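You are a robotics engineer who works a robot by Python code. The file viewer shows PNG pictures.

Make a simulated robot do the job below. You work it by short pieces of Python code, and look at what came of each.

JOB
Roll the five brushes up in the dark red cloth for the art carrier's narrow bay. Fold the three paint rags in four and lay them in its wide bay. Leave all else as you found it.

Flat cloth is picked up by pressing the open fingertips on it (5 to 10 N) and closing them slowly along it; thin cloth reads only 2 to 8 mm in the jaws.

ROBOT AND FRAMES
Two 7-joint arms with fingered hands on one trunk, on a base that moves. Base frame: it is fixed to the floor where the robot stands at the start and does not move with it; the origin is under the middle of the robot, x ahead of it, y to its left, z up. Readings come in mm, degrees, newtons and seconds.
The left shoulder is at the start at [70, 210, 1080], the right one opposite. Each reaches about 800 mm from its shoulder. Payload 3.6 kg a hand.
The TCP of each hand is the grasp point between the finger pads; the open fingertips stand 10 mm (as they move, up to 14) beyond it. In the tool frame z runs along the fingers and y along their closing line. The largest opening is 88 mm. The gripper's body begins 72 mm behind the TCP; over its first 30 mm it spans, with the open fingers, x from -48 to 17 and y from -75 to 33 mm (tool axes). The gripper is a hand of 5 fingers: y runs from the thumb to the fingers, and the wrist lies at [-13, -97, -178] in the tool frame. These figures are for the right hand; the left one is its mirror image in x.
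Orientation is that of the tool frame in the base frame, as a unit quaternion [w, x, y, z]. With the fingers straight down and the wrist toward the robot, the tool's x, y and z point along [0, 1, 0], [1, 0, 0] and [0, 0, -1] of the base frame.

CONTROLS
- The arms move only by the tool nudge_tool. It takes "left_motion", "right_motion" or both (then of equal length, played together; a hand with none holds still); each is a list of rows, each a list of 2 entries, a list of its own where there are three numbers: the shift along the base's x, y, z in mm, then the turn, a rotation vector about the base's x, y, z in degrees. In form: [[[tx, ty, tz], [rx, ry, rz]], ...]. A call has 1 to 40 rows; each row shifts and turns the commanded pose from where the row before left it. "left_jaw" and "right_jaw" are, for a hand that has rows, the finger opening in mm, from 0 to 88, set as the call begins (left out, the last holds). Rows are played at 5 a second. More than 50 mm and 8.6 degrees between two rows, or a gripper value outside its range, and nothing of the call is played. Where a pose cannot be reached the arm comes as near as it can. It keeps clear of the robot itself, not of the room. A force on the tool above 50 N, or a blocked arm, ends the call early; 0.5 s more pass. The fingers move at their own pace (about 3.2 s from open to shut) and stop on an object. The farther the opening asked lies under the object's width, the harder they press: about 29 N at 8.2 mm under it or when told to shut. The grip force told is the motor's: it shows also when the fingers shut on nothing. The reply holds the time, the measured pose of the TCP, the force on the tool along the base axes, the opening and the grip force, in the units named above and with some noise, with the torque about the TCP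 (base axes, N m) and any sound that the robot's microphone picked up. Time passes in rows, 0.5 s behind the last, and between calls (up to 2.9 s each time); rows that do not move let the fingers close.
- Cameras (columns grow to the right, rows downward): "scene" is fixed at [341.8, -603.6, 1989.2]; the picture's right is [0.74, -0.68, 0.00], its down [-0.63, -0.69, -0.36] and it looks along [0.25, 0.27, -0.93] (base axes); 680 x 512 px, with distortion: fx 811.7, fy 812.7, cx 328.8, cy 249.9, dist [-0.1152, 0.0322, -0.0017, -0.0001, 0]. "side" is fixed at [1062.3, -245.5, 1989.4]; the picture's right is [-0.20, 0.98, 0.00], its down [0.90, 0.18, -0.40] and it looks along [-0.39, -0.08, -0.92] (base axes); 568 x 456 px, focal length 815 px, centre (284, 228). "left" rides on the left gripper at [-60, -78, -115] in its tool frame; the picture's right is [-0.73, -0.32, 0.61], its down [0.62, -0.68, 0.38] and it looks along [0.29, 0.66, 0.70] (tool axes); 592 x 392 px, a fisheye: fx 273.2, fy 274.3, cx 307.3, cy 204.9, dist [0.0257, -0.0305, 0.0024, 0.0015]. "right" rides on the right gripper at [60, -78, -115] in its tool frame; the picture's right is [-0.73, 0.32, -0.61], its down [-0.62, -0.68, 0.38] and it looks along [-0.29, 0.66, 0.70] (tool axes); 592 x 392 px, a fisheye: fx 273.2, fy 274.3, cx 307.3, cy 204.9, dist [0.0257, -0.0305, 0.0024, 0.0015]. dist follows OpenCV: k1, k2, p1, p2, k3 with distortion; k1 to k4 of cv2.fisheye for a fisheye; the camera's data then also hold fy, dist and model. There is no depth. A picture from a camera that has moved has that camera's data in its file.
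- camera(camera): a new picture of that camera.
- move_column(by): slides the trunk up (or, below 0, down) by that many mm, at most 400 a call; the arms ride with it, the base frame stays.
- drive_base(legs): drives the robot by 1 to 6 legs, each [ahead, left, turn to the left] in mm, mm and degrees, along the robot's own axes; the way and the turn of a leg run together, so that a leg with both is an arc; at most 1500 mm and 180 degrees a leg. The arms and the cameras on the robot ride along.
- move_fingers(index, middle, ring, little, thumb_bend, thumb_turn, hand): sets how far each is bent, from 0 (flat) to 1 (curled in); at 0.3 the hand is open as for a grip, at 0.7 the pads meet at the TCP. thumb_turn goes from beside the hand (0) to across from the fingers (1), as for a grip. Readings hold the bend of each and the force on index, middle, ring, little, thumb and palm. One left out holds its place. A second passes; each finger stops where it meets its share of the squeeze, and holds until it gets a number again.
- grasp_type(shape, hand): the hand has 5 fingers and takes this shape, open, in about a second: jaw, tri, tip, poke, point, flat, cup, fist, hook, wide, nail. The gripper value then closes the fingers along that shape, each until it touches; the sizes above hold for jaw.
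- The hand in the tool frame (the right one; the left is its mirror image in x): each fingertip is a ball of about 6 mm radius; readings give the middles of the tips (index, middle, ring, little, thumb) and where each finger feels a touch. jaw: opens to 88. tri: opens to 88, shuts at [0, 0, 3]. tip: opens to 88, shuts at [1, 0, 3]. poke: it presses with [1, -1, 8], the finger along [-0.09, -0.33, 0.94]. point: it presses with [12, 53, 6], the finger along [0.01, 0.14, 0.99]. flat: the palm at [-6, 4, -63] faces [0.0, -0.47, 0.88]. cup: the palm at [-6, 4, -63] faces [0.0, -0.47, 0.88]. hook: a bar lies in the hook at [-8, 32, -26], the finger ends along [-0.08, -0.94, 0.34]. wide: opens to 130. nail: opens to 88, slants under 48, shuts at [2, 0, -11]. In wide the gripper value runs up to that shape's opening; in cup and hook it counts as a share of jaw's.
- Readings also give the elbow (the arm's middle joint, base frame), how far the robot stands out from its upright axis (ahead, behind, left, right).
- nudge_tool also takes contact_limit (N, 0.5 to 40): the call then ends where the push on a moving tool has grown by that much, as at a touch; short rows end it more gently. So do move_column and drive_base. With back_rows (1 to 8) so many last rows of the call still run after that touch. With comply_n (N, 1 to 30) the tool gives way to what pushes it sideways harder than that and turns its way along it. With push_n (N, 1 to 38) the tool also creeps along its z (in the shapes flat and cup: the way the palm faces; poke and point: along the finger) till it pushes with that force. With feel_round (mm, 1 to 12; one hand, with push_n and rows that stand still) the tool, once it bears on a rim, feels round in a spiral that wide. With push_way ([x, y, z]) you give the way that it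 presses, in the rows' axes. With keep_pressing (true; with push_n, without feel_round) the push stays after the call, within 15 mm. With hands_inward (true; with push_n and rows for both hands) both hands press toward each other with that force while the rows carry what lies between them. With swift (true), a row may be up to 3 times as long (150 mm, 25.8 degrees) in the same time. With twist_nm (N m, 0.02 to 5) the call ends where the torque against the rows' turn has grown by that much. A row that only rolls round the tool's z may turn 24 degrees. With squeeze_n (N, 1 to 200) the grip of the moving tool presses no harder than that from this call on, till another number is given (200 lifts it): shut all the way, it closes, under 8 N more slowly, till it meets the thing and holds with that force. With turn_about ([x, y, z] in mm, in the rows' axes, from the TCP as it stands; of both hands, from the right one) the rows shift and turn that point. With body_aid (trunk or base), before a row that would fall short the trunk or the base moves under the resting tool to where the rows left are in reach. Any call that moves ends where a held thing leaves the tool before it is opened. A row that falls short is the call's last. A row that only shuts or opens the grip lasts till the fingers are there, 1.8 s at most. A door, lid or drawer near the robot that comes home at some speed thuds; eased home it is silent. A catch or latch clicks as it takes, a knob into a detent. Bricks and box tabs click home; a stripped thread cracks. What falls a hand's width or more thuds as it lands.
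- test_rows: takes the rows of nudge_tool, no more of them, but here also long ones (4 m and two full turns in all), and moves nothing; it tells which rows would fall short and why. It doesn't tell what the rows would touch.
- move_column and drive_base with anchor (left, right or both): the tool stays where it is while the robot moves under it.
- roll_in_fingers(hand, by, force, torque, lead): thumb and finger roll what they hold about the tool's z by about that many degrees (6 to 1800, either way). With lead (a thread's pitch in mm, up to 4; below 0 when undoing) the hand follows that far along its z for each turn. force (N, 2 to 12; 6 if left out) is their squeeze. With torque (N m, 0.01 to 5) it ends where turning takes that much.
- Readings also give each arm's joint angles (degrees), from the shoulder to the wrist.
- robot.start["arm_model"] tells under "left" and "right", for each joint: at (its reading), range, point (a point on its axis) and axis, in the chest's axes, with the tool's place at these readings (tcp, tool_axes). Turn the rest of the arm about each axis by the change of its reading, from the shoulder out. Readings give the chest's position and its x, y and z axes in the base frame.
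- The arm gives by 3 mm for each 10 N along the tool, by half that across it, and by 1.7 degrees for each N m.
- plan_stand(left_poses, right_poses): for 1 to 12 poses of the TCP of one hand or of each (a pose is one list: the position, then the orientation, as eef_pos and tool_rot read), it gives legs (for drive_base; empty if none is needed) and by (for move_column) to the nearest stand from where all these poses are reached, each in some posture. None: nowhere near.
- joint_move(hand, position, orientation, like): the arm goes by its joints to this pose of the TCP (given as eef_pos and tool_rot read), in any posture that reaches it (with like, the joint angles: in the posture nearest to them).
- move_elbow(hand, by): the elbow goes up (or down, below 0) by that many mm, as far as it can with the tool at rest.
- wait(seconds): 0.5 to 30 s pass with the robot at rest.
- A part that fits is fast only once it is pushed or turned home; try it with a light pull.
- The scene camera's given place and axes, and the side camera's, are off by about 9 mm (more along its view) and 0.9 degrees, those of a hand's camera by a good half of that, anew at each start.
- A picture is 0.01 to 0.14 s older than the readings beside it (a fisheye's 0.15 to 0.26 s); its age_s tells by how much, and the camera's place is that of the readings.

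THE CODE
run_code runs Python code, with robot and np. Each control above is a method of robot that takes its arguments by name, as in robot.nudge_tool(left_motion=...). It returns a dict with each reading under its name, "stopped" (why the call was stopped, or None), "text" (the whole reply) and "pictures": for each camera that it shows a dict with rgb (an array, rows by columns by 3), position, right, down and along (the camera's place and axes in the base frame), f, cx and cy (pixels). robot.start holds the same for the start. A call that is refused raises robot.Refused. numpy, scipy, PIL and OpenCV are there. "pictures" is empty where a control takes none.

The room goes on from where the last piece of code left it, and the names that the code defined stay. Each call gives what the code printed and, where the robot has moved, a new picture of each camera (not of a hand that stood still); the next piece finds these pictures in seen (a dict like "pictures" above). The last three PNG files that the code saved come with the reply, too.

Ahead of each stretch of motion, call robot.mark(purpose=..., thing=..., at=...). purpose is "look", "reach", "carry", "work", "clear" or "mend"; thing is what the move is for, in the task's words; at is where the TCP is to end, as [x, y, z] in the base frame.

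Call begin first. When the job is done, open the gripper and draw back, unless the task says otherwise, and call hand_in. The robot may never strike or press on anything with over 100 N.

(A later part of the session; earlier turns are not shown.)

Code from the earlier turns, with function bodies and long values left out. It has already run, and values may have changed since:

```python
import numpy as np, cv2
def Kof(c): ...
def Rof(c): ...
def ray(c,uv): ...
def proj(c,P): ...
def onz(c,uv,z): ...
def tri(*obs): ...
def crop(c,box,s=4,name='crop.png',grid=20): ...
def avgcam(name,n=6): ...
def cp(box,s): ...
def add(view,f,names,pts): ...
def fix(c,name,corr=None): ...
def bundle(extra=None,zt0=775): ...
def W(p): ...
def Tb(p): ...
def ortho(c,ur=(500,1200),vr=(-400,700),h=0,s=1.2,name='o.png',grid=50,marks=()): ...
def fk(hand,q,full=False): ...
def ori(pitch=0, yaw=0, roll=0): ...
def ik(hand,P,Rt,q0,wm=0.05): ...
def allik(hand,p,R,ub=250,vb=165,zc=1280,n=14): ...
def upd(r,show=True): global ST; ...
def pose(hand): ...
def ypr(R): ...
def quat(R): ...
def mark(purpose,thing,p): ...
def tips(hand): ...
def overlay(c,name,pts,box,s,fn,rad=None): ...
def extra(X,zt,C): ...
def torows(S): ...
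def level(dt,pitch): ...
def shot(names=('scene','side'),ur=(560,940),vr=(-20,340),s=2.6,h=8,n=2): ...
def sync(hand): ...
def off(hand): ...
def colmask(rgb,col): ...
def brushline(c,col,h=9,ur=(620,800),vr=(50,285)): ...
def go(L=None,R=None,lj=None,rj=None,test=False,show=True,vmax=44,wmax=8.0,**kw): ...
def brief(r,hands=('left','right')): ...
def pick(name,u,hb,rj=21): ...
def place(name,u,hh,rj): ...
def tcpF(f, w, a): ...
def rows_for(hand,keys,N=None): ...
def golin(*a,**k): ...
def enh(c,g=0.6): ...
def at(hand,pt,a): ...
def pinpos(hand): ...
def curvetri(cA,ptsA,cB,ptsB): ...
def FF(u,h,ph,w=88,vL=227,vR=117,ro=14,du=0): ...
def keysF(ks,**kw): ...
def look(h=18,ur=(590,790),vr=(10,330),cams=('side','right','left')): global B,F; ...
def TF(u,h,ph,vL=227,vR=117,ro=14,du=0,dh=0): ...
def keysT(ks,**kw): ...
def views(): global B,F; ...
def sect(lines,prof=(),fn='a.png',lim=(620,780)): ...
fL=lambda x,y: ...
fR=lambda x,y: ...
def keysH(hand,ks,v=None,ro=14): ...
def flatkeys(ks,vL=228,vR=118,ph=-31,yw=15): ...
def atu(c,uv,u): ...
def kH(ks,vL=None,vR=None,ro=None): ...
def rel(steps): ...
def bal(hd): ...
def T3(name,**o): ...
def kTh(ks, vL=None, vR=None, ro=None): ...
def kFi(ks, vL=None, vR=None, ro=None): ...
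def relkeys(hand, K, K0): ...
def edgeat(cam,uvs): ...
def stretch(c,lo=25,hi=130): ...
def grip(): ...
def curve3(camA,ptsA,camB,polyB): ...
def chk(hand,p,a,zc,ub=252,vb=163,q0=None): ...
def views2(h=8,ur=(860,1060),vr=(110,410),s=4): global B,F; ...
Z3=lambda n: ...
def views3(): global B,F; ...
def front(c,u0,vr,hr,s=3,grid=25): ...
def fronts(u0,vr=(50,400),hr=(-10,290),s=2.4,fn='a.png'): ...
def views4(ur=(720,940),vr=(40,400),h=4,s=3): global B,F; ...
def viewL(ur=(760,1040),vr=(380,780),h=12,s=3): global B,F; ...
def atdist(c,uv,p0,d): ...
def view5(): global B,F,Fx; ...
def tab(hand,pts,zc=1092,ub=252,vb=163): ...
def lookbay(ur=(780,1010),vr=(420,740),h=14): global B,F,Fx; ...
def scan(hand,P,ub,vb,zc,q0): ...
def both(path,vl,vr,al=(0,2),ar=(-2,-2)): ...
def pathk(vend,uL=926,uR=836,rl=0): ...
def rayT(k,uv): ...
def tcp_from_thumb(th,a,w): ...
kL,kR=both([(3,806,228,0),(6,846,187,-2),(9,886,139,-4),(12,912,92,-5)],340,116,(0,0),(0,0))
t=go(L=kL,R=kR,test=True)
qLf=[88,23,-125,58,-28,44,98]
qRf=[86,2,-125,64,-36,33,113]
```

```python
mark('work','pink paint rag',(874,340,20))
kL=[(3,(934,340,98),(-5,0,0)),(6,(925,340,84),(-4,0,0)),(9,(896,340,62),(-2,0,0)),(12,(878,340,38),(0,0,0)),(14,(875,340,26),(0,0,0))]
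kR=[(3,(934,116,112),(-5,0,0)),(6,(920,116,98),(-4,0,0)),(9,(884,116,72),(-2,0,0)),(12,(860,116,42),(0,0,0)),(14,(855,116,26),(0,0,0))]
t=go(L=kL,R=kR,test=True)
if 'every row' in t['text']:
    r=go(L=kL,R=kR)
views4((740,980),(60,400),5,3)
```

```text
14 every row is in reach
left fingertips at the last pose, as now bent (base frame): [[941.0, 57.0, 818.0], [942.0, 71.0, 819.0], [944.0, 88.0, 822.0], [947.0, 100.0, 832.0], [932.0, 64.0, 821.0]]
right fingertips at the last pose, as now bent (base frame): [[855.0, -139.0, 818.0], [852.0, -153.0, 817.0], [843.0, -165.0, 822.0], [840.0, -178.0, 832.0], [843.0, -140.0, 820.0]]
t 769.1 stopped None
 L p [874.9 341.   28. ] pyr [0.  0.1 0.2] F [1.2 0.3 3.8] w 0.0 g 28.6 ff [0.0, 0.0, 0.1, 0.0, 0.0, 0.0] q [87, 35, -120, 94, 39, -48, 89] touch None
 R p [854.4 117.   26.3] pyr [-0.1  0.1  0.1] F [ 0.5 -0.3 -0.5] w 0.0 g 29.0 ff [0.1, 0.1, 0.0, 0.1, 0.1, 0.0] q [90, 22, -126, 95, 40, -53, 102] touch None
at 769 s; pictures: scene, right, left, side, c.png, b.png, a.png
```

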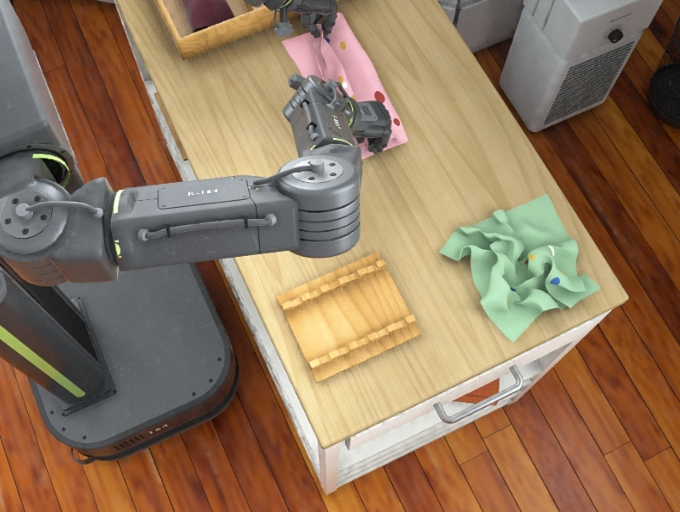

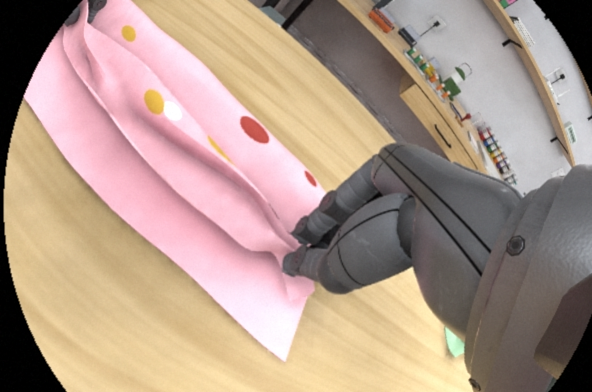

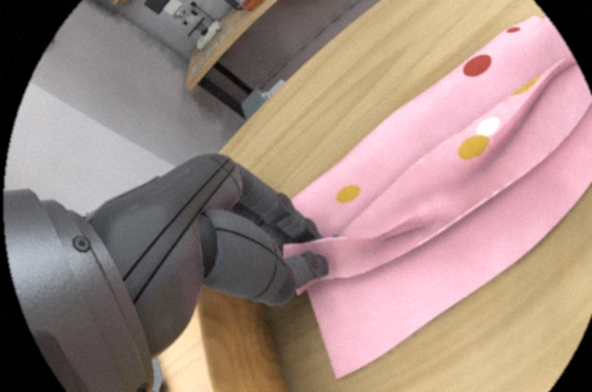

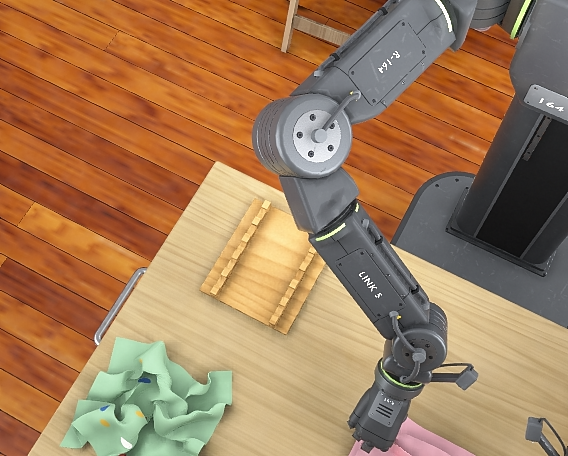

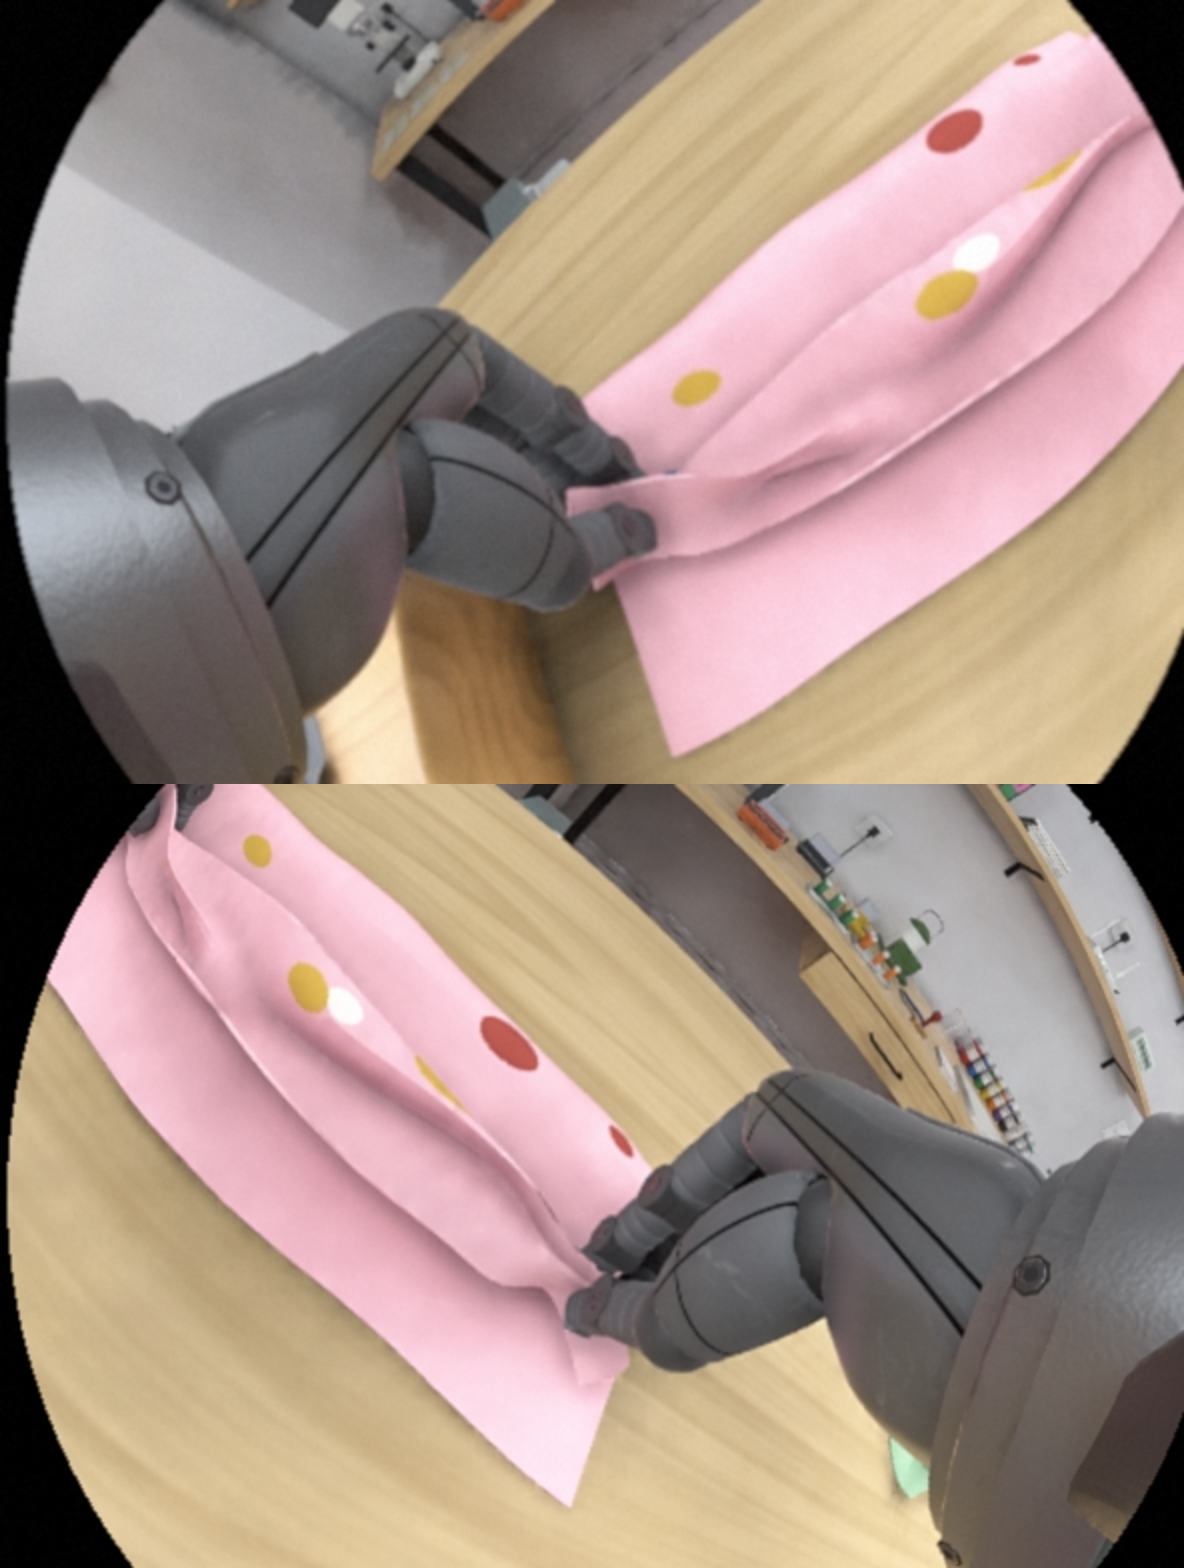

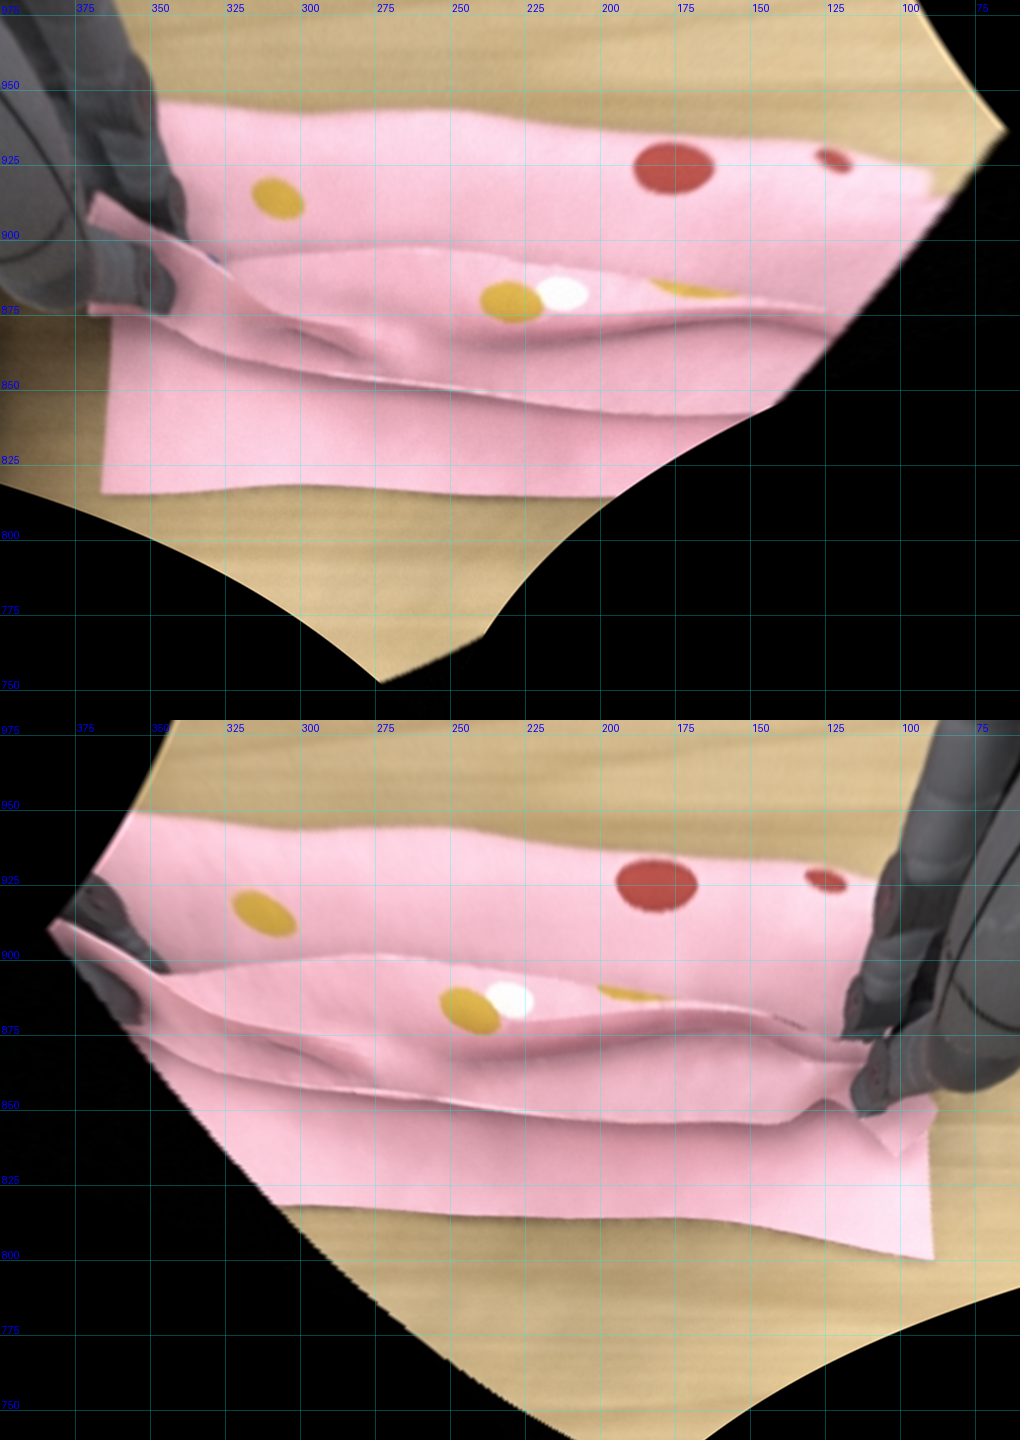

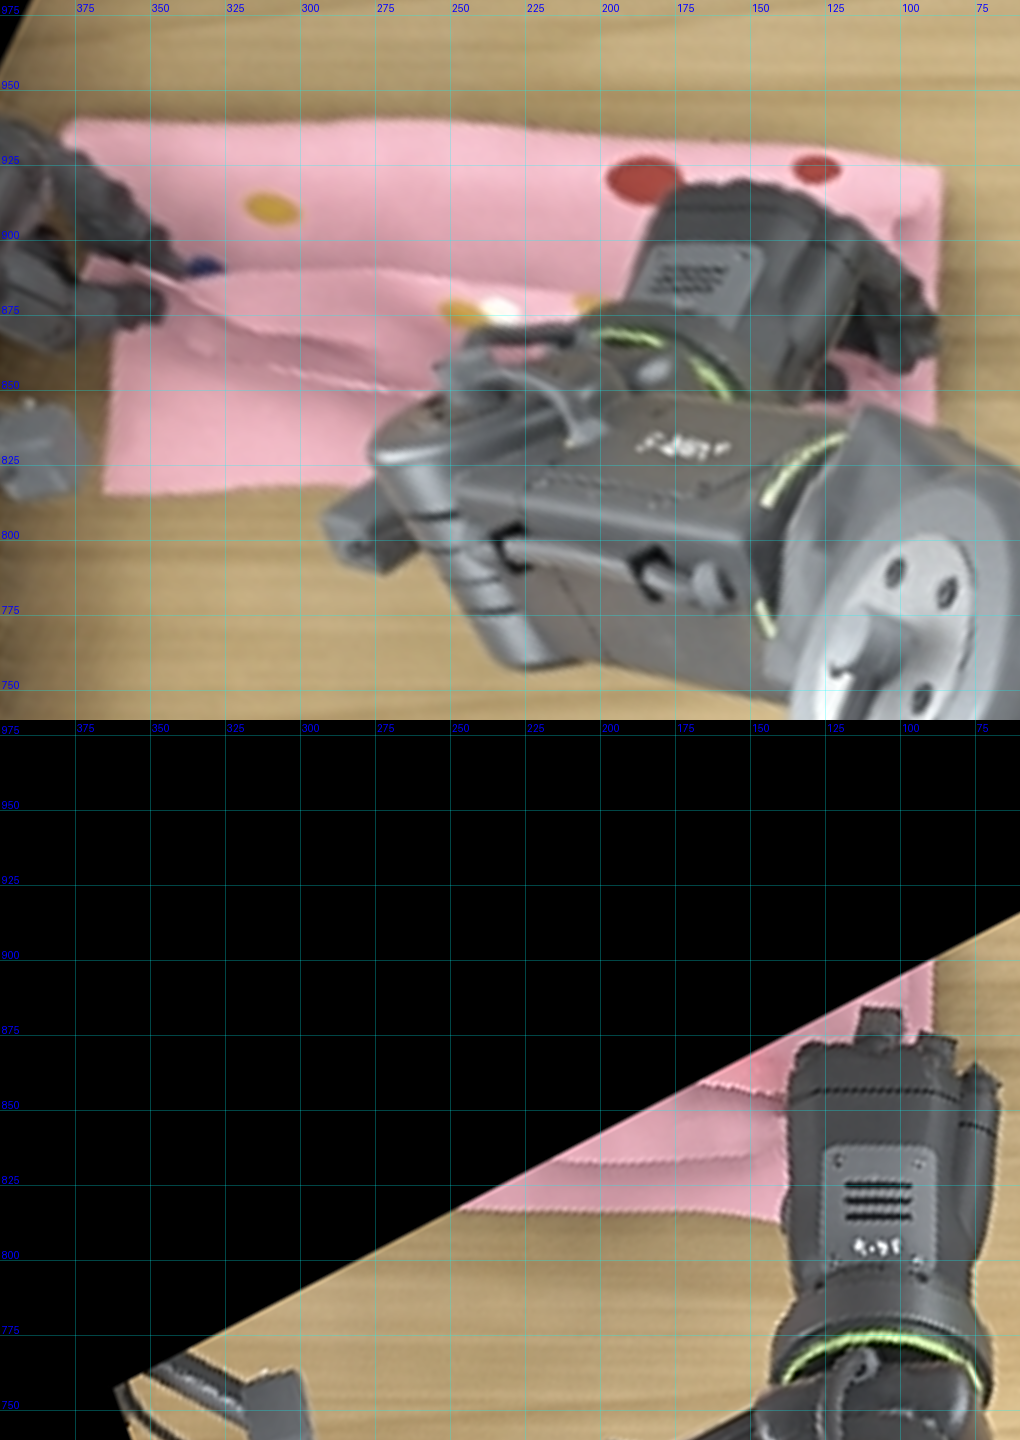

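```python
mark('work','pink paint rag',(850,340,20))
r=go(L=[(2,(884,341,27),(0,0,0)),(4,(892,341,23),(0,0,0))],R=[(2,(863,117,26),(0,0,0)),(4,(871,117,21),(0,0,0))])
dn=rel([(0,0,-1.5)]*2)+Z3(3)
r=robot.nudge_tool(left_motion=dn,right_motion=dn,push_n=6,push_way=[0,0,-1]); upd(r); sync('left'); sync('right')
views4((740,980),(60,400),5,3)
```

```text
t 771.1 stopped None
 L p [891.4 342.   23.5] pyr [ 0.  -0.1  0.2] F [ 0.1 -0.8  1.7] w 0.0 g 29.1 ff [0.0, 0.0, 0.0, 0.1, 0.0, 0.1] q [86, 33, -120, 89, 41, -46, 87] touch None
 R p [870.7 117.1  21.3] pyr [-0.1  0.1  0.1] F [ 0.1 -0.1 -0.5] w 0.0 g 29.2 ff [0.0, 0.1, 0.1, 0.0, 0.0, 0.0] q [89, 21, -125, 90, 41, -51, 100] touch None
t 772.4 stopped None
 L p [891.3 341.7  19.1] pyr [ 0.  -0.1  0.2] F [ 0.6 -1.6  2.5] w 0.0 g 29.3 ff [0.0, 0.1, 0.1, 0.0, 0.0, 0.0] q [85, 33, -120, 88, 41, -45, 87] touch None
 R p [870.7 117.   17. ] pyr [-0.2  0.1  0.1] F [-0.6 -0.5  7.6] w 0.0 g 29.0 ff [0.0, 0.0, 0.0, 0.0, 0.0, 0.1] q [88, 21, -125, 89, 41, -50, 100] touch None
at 772 s; pictures: scene, right, left, side, c.png, b.png, a.png
```

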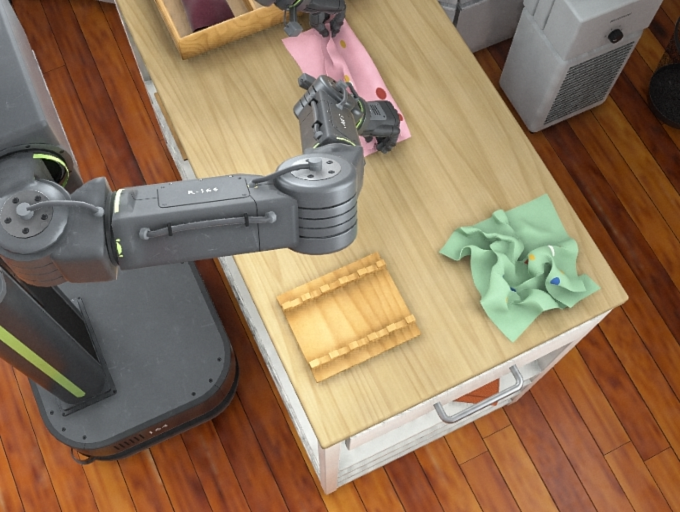

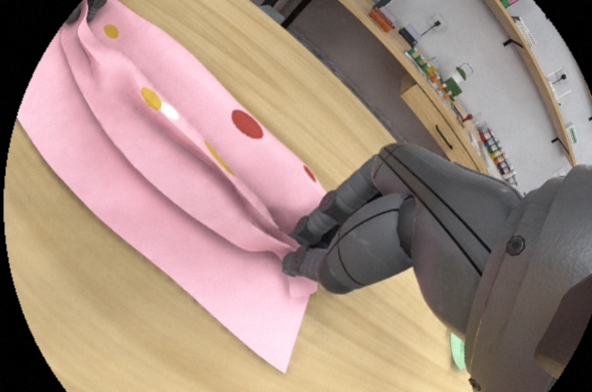

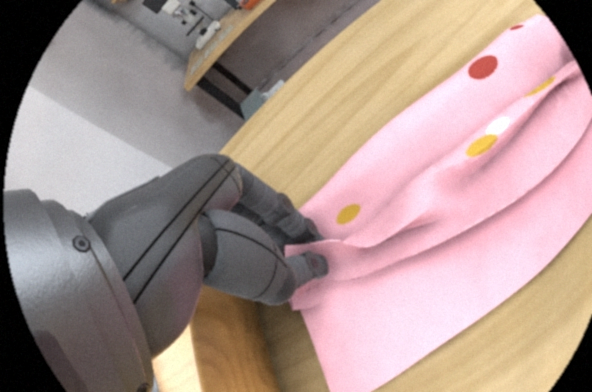

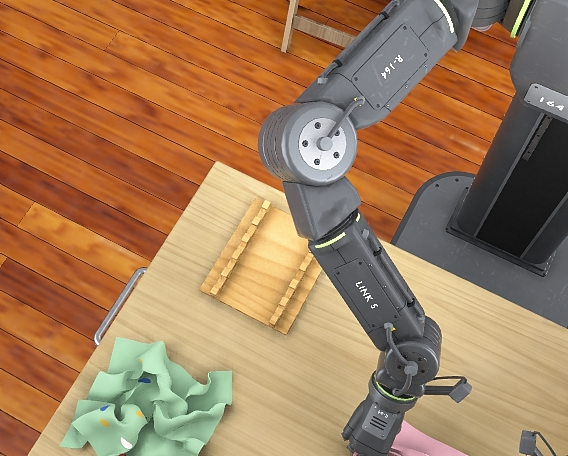

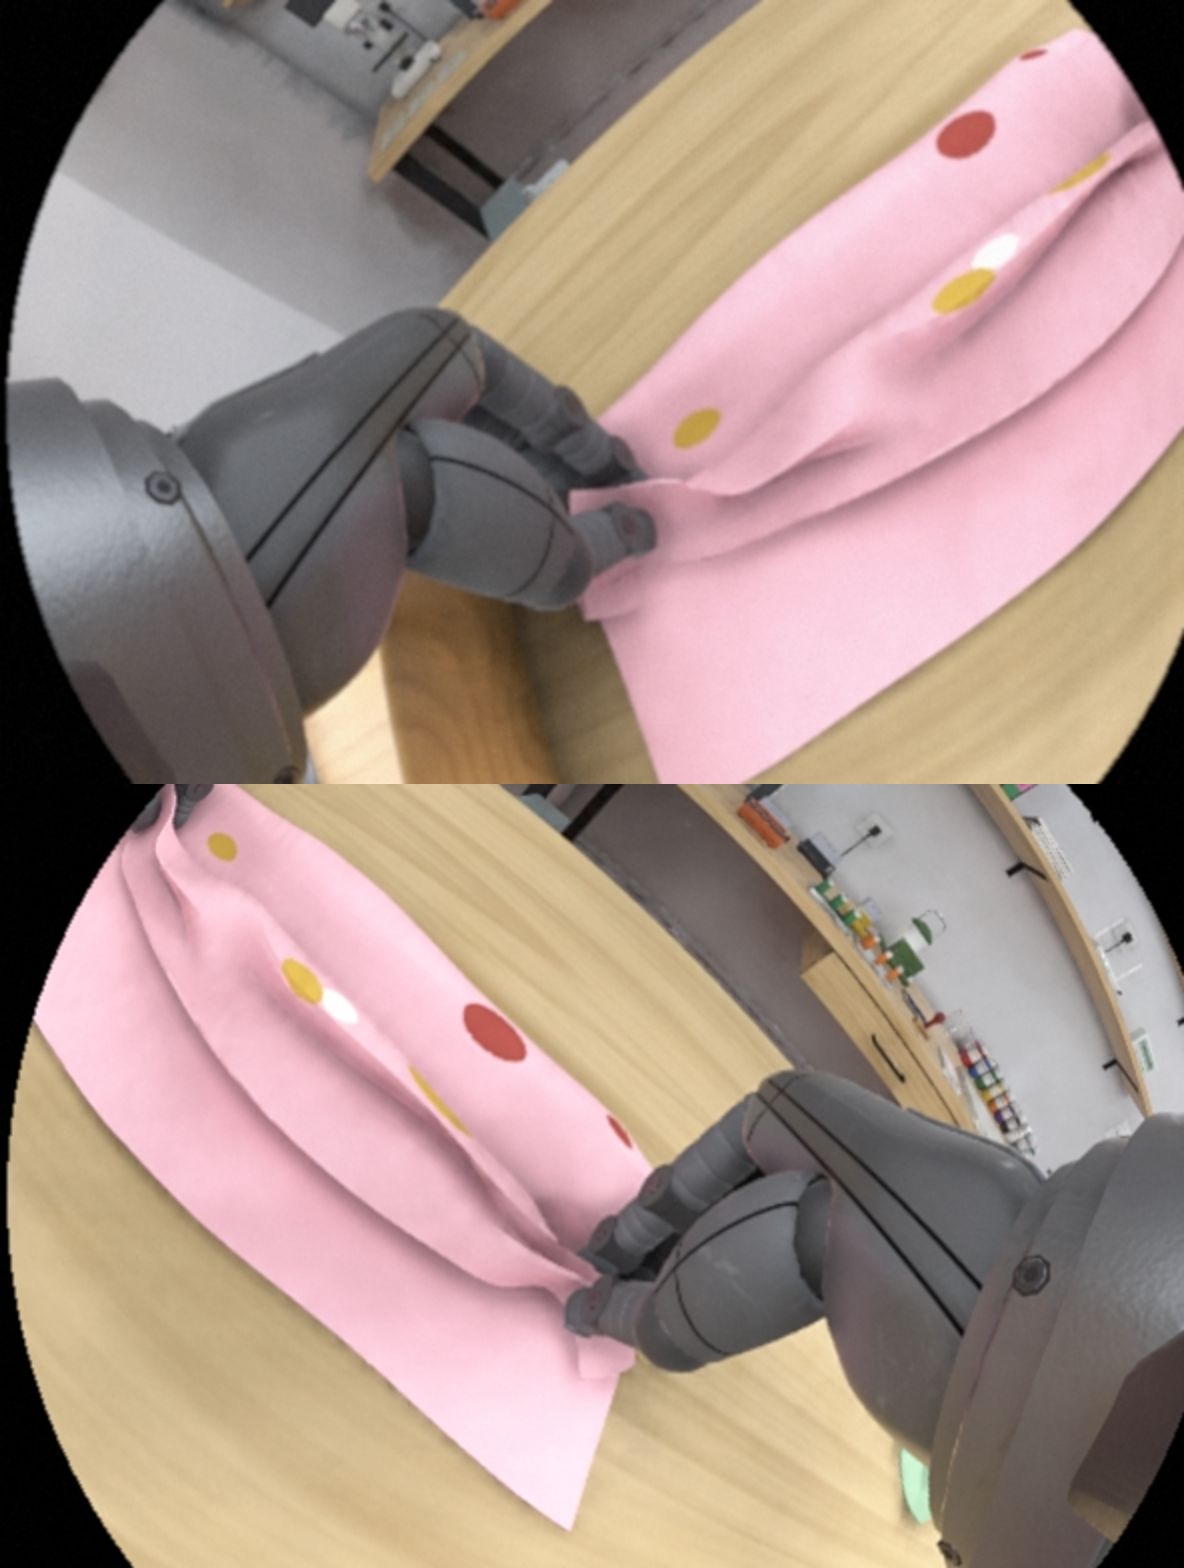

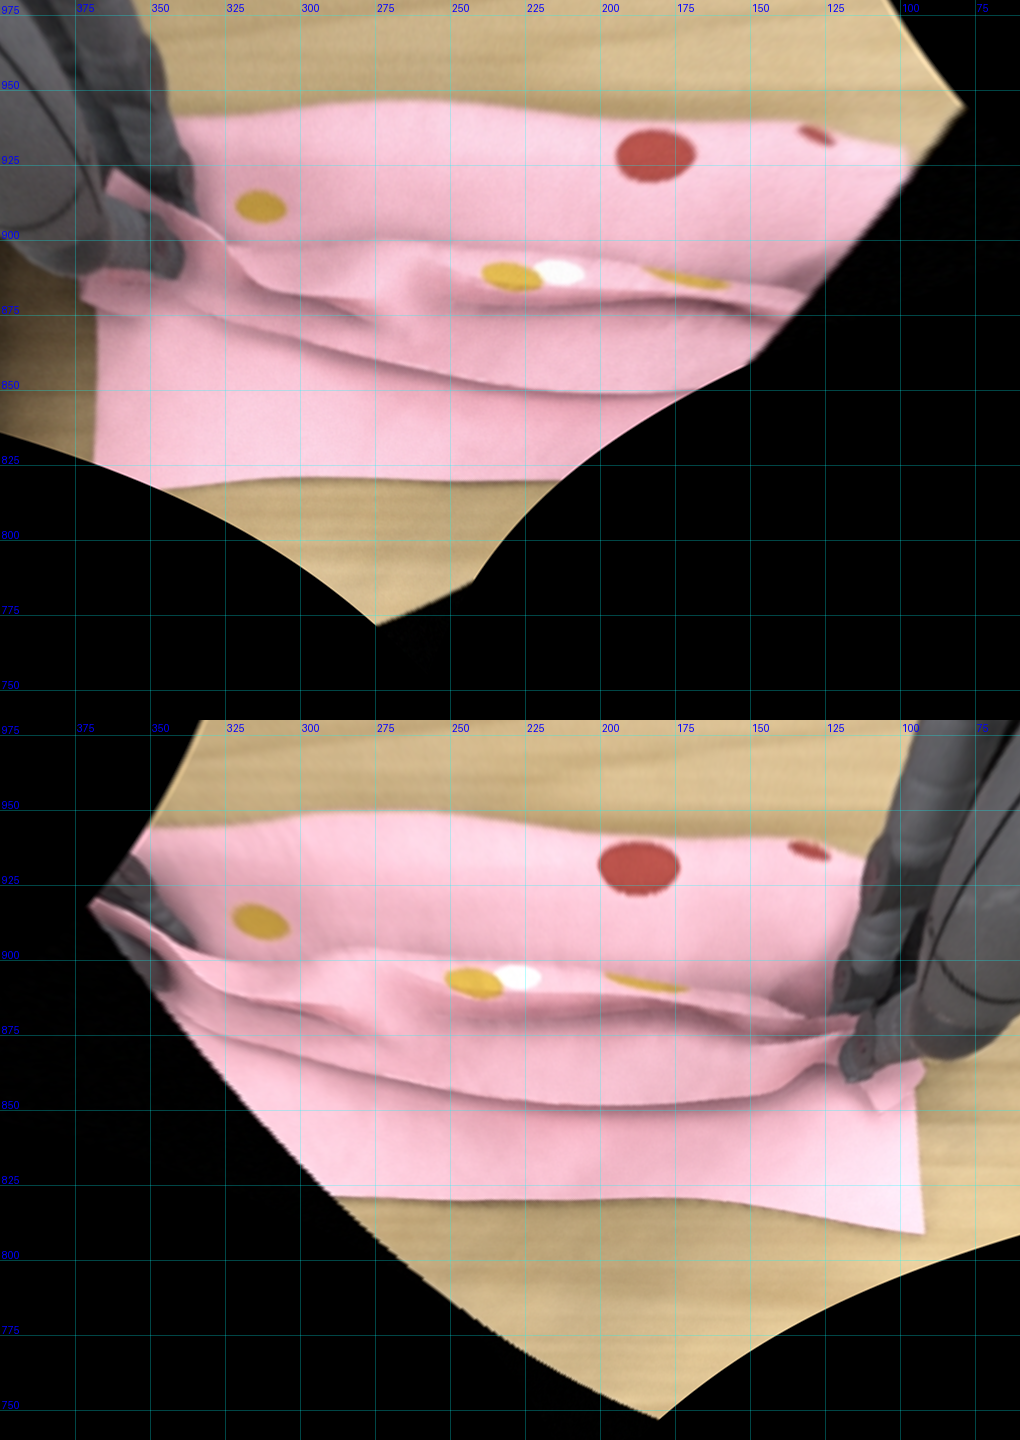

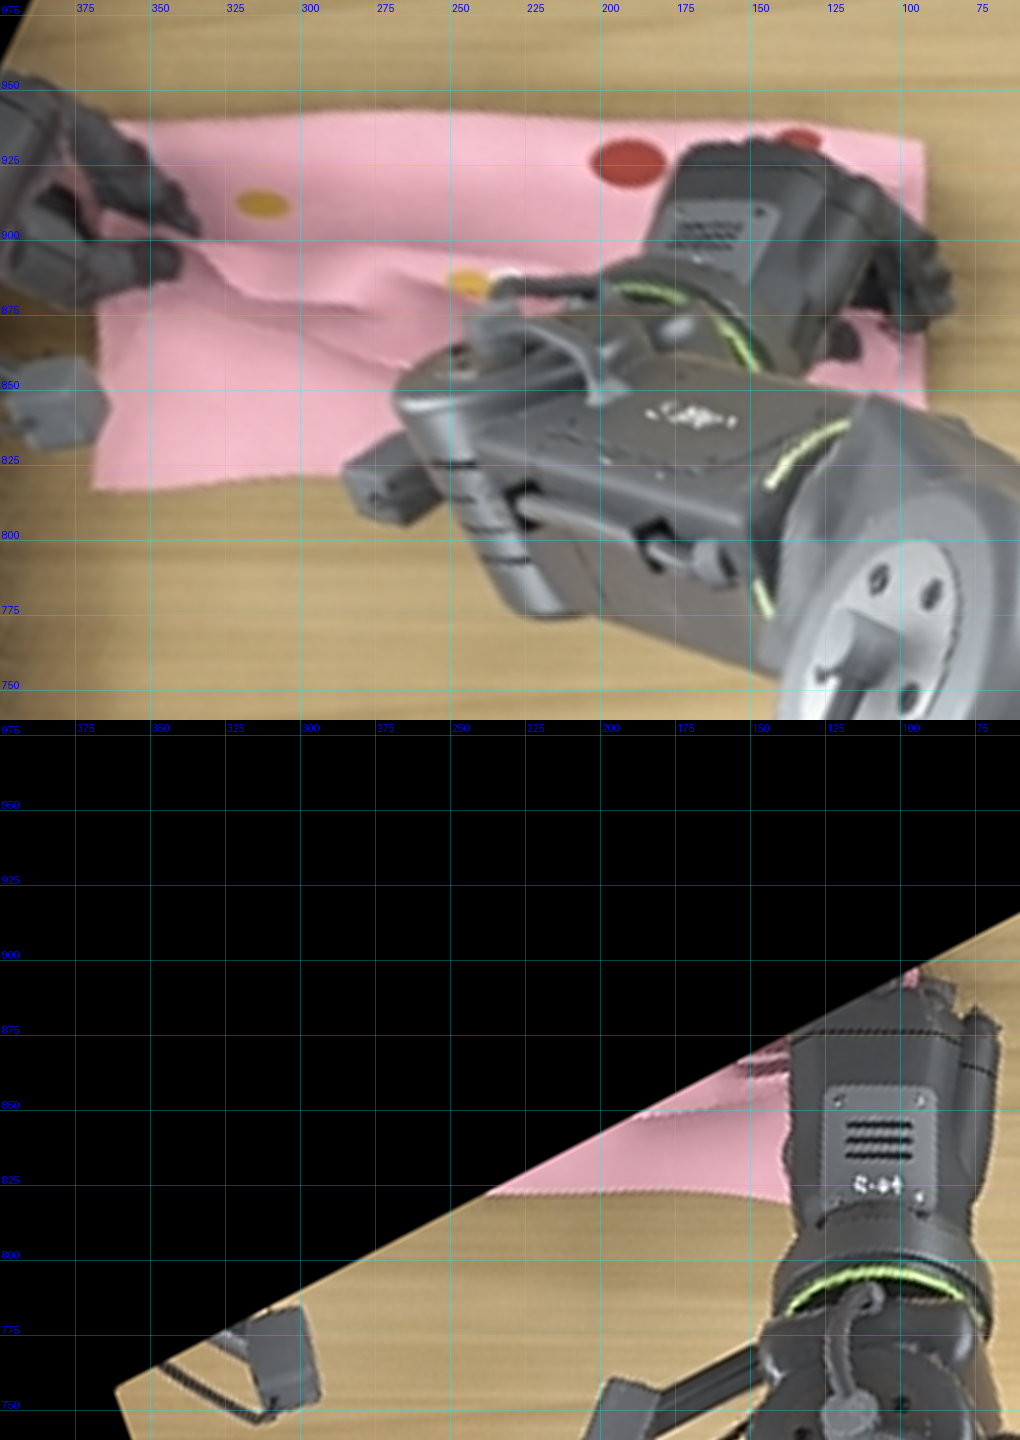

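```python
mark('work','pink paint rag',(843,338,17))
prof=np.array([0,0,.06,.13,.19,.21,.19,.14,.08]); 
dL=np.array([-49,-4,0.]); dR=np.array([-41,-4,0.])
rl=rel([dL*p+[0,0,-0.8*(i<2)] for i,p in enumerate(prof)]); rr=rel([dR*p for p in prof])
r=robot.nudge_tool(left_motion=rl,right_motion=rr,push_n=6,push_way=[0,0,-1]); upd(r); sync('left'); sync('right')
views4((720,960),(60,400),5,3)
```

```text
t 774.8 stopped None
 L p [843.  337.7  16.8] pyr [-0.1 -0.1  0.1] F [ 3.  -1.   6.2] w 0.0 g 28.9 ff [0.0, 0.1, 0.0, 0.0, 0.1, 0.1] q [84, 38, -119, 100, 33, -52, 93] touch None
 R p [830.6 113.4  17. ] pyr [-0.3  0.1  0.2] F [2.8 0.1 5.9] w 0.0 g 29.2 ff [0.0, 0.0, 0.0, 0.1, 0.0, 0.1] q [88, 25, -125, 100, 35, -57, 105] touch None
at 775 s; pictures: scene, right, left, side, c.png, b.png, a.png
```

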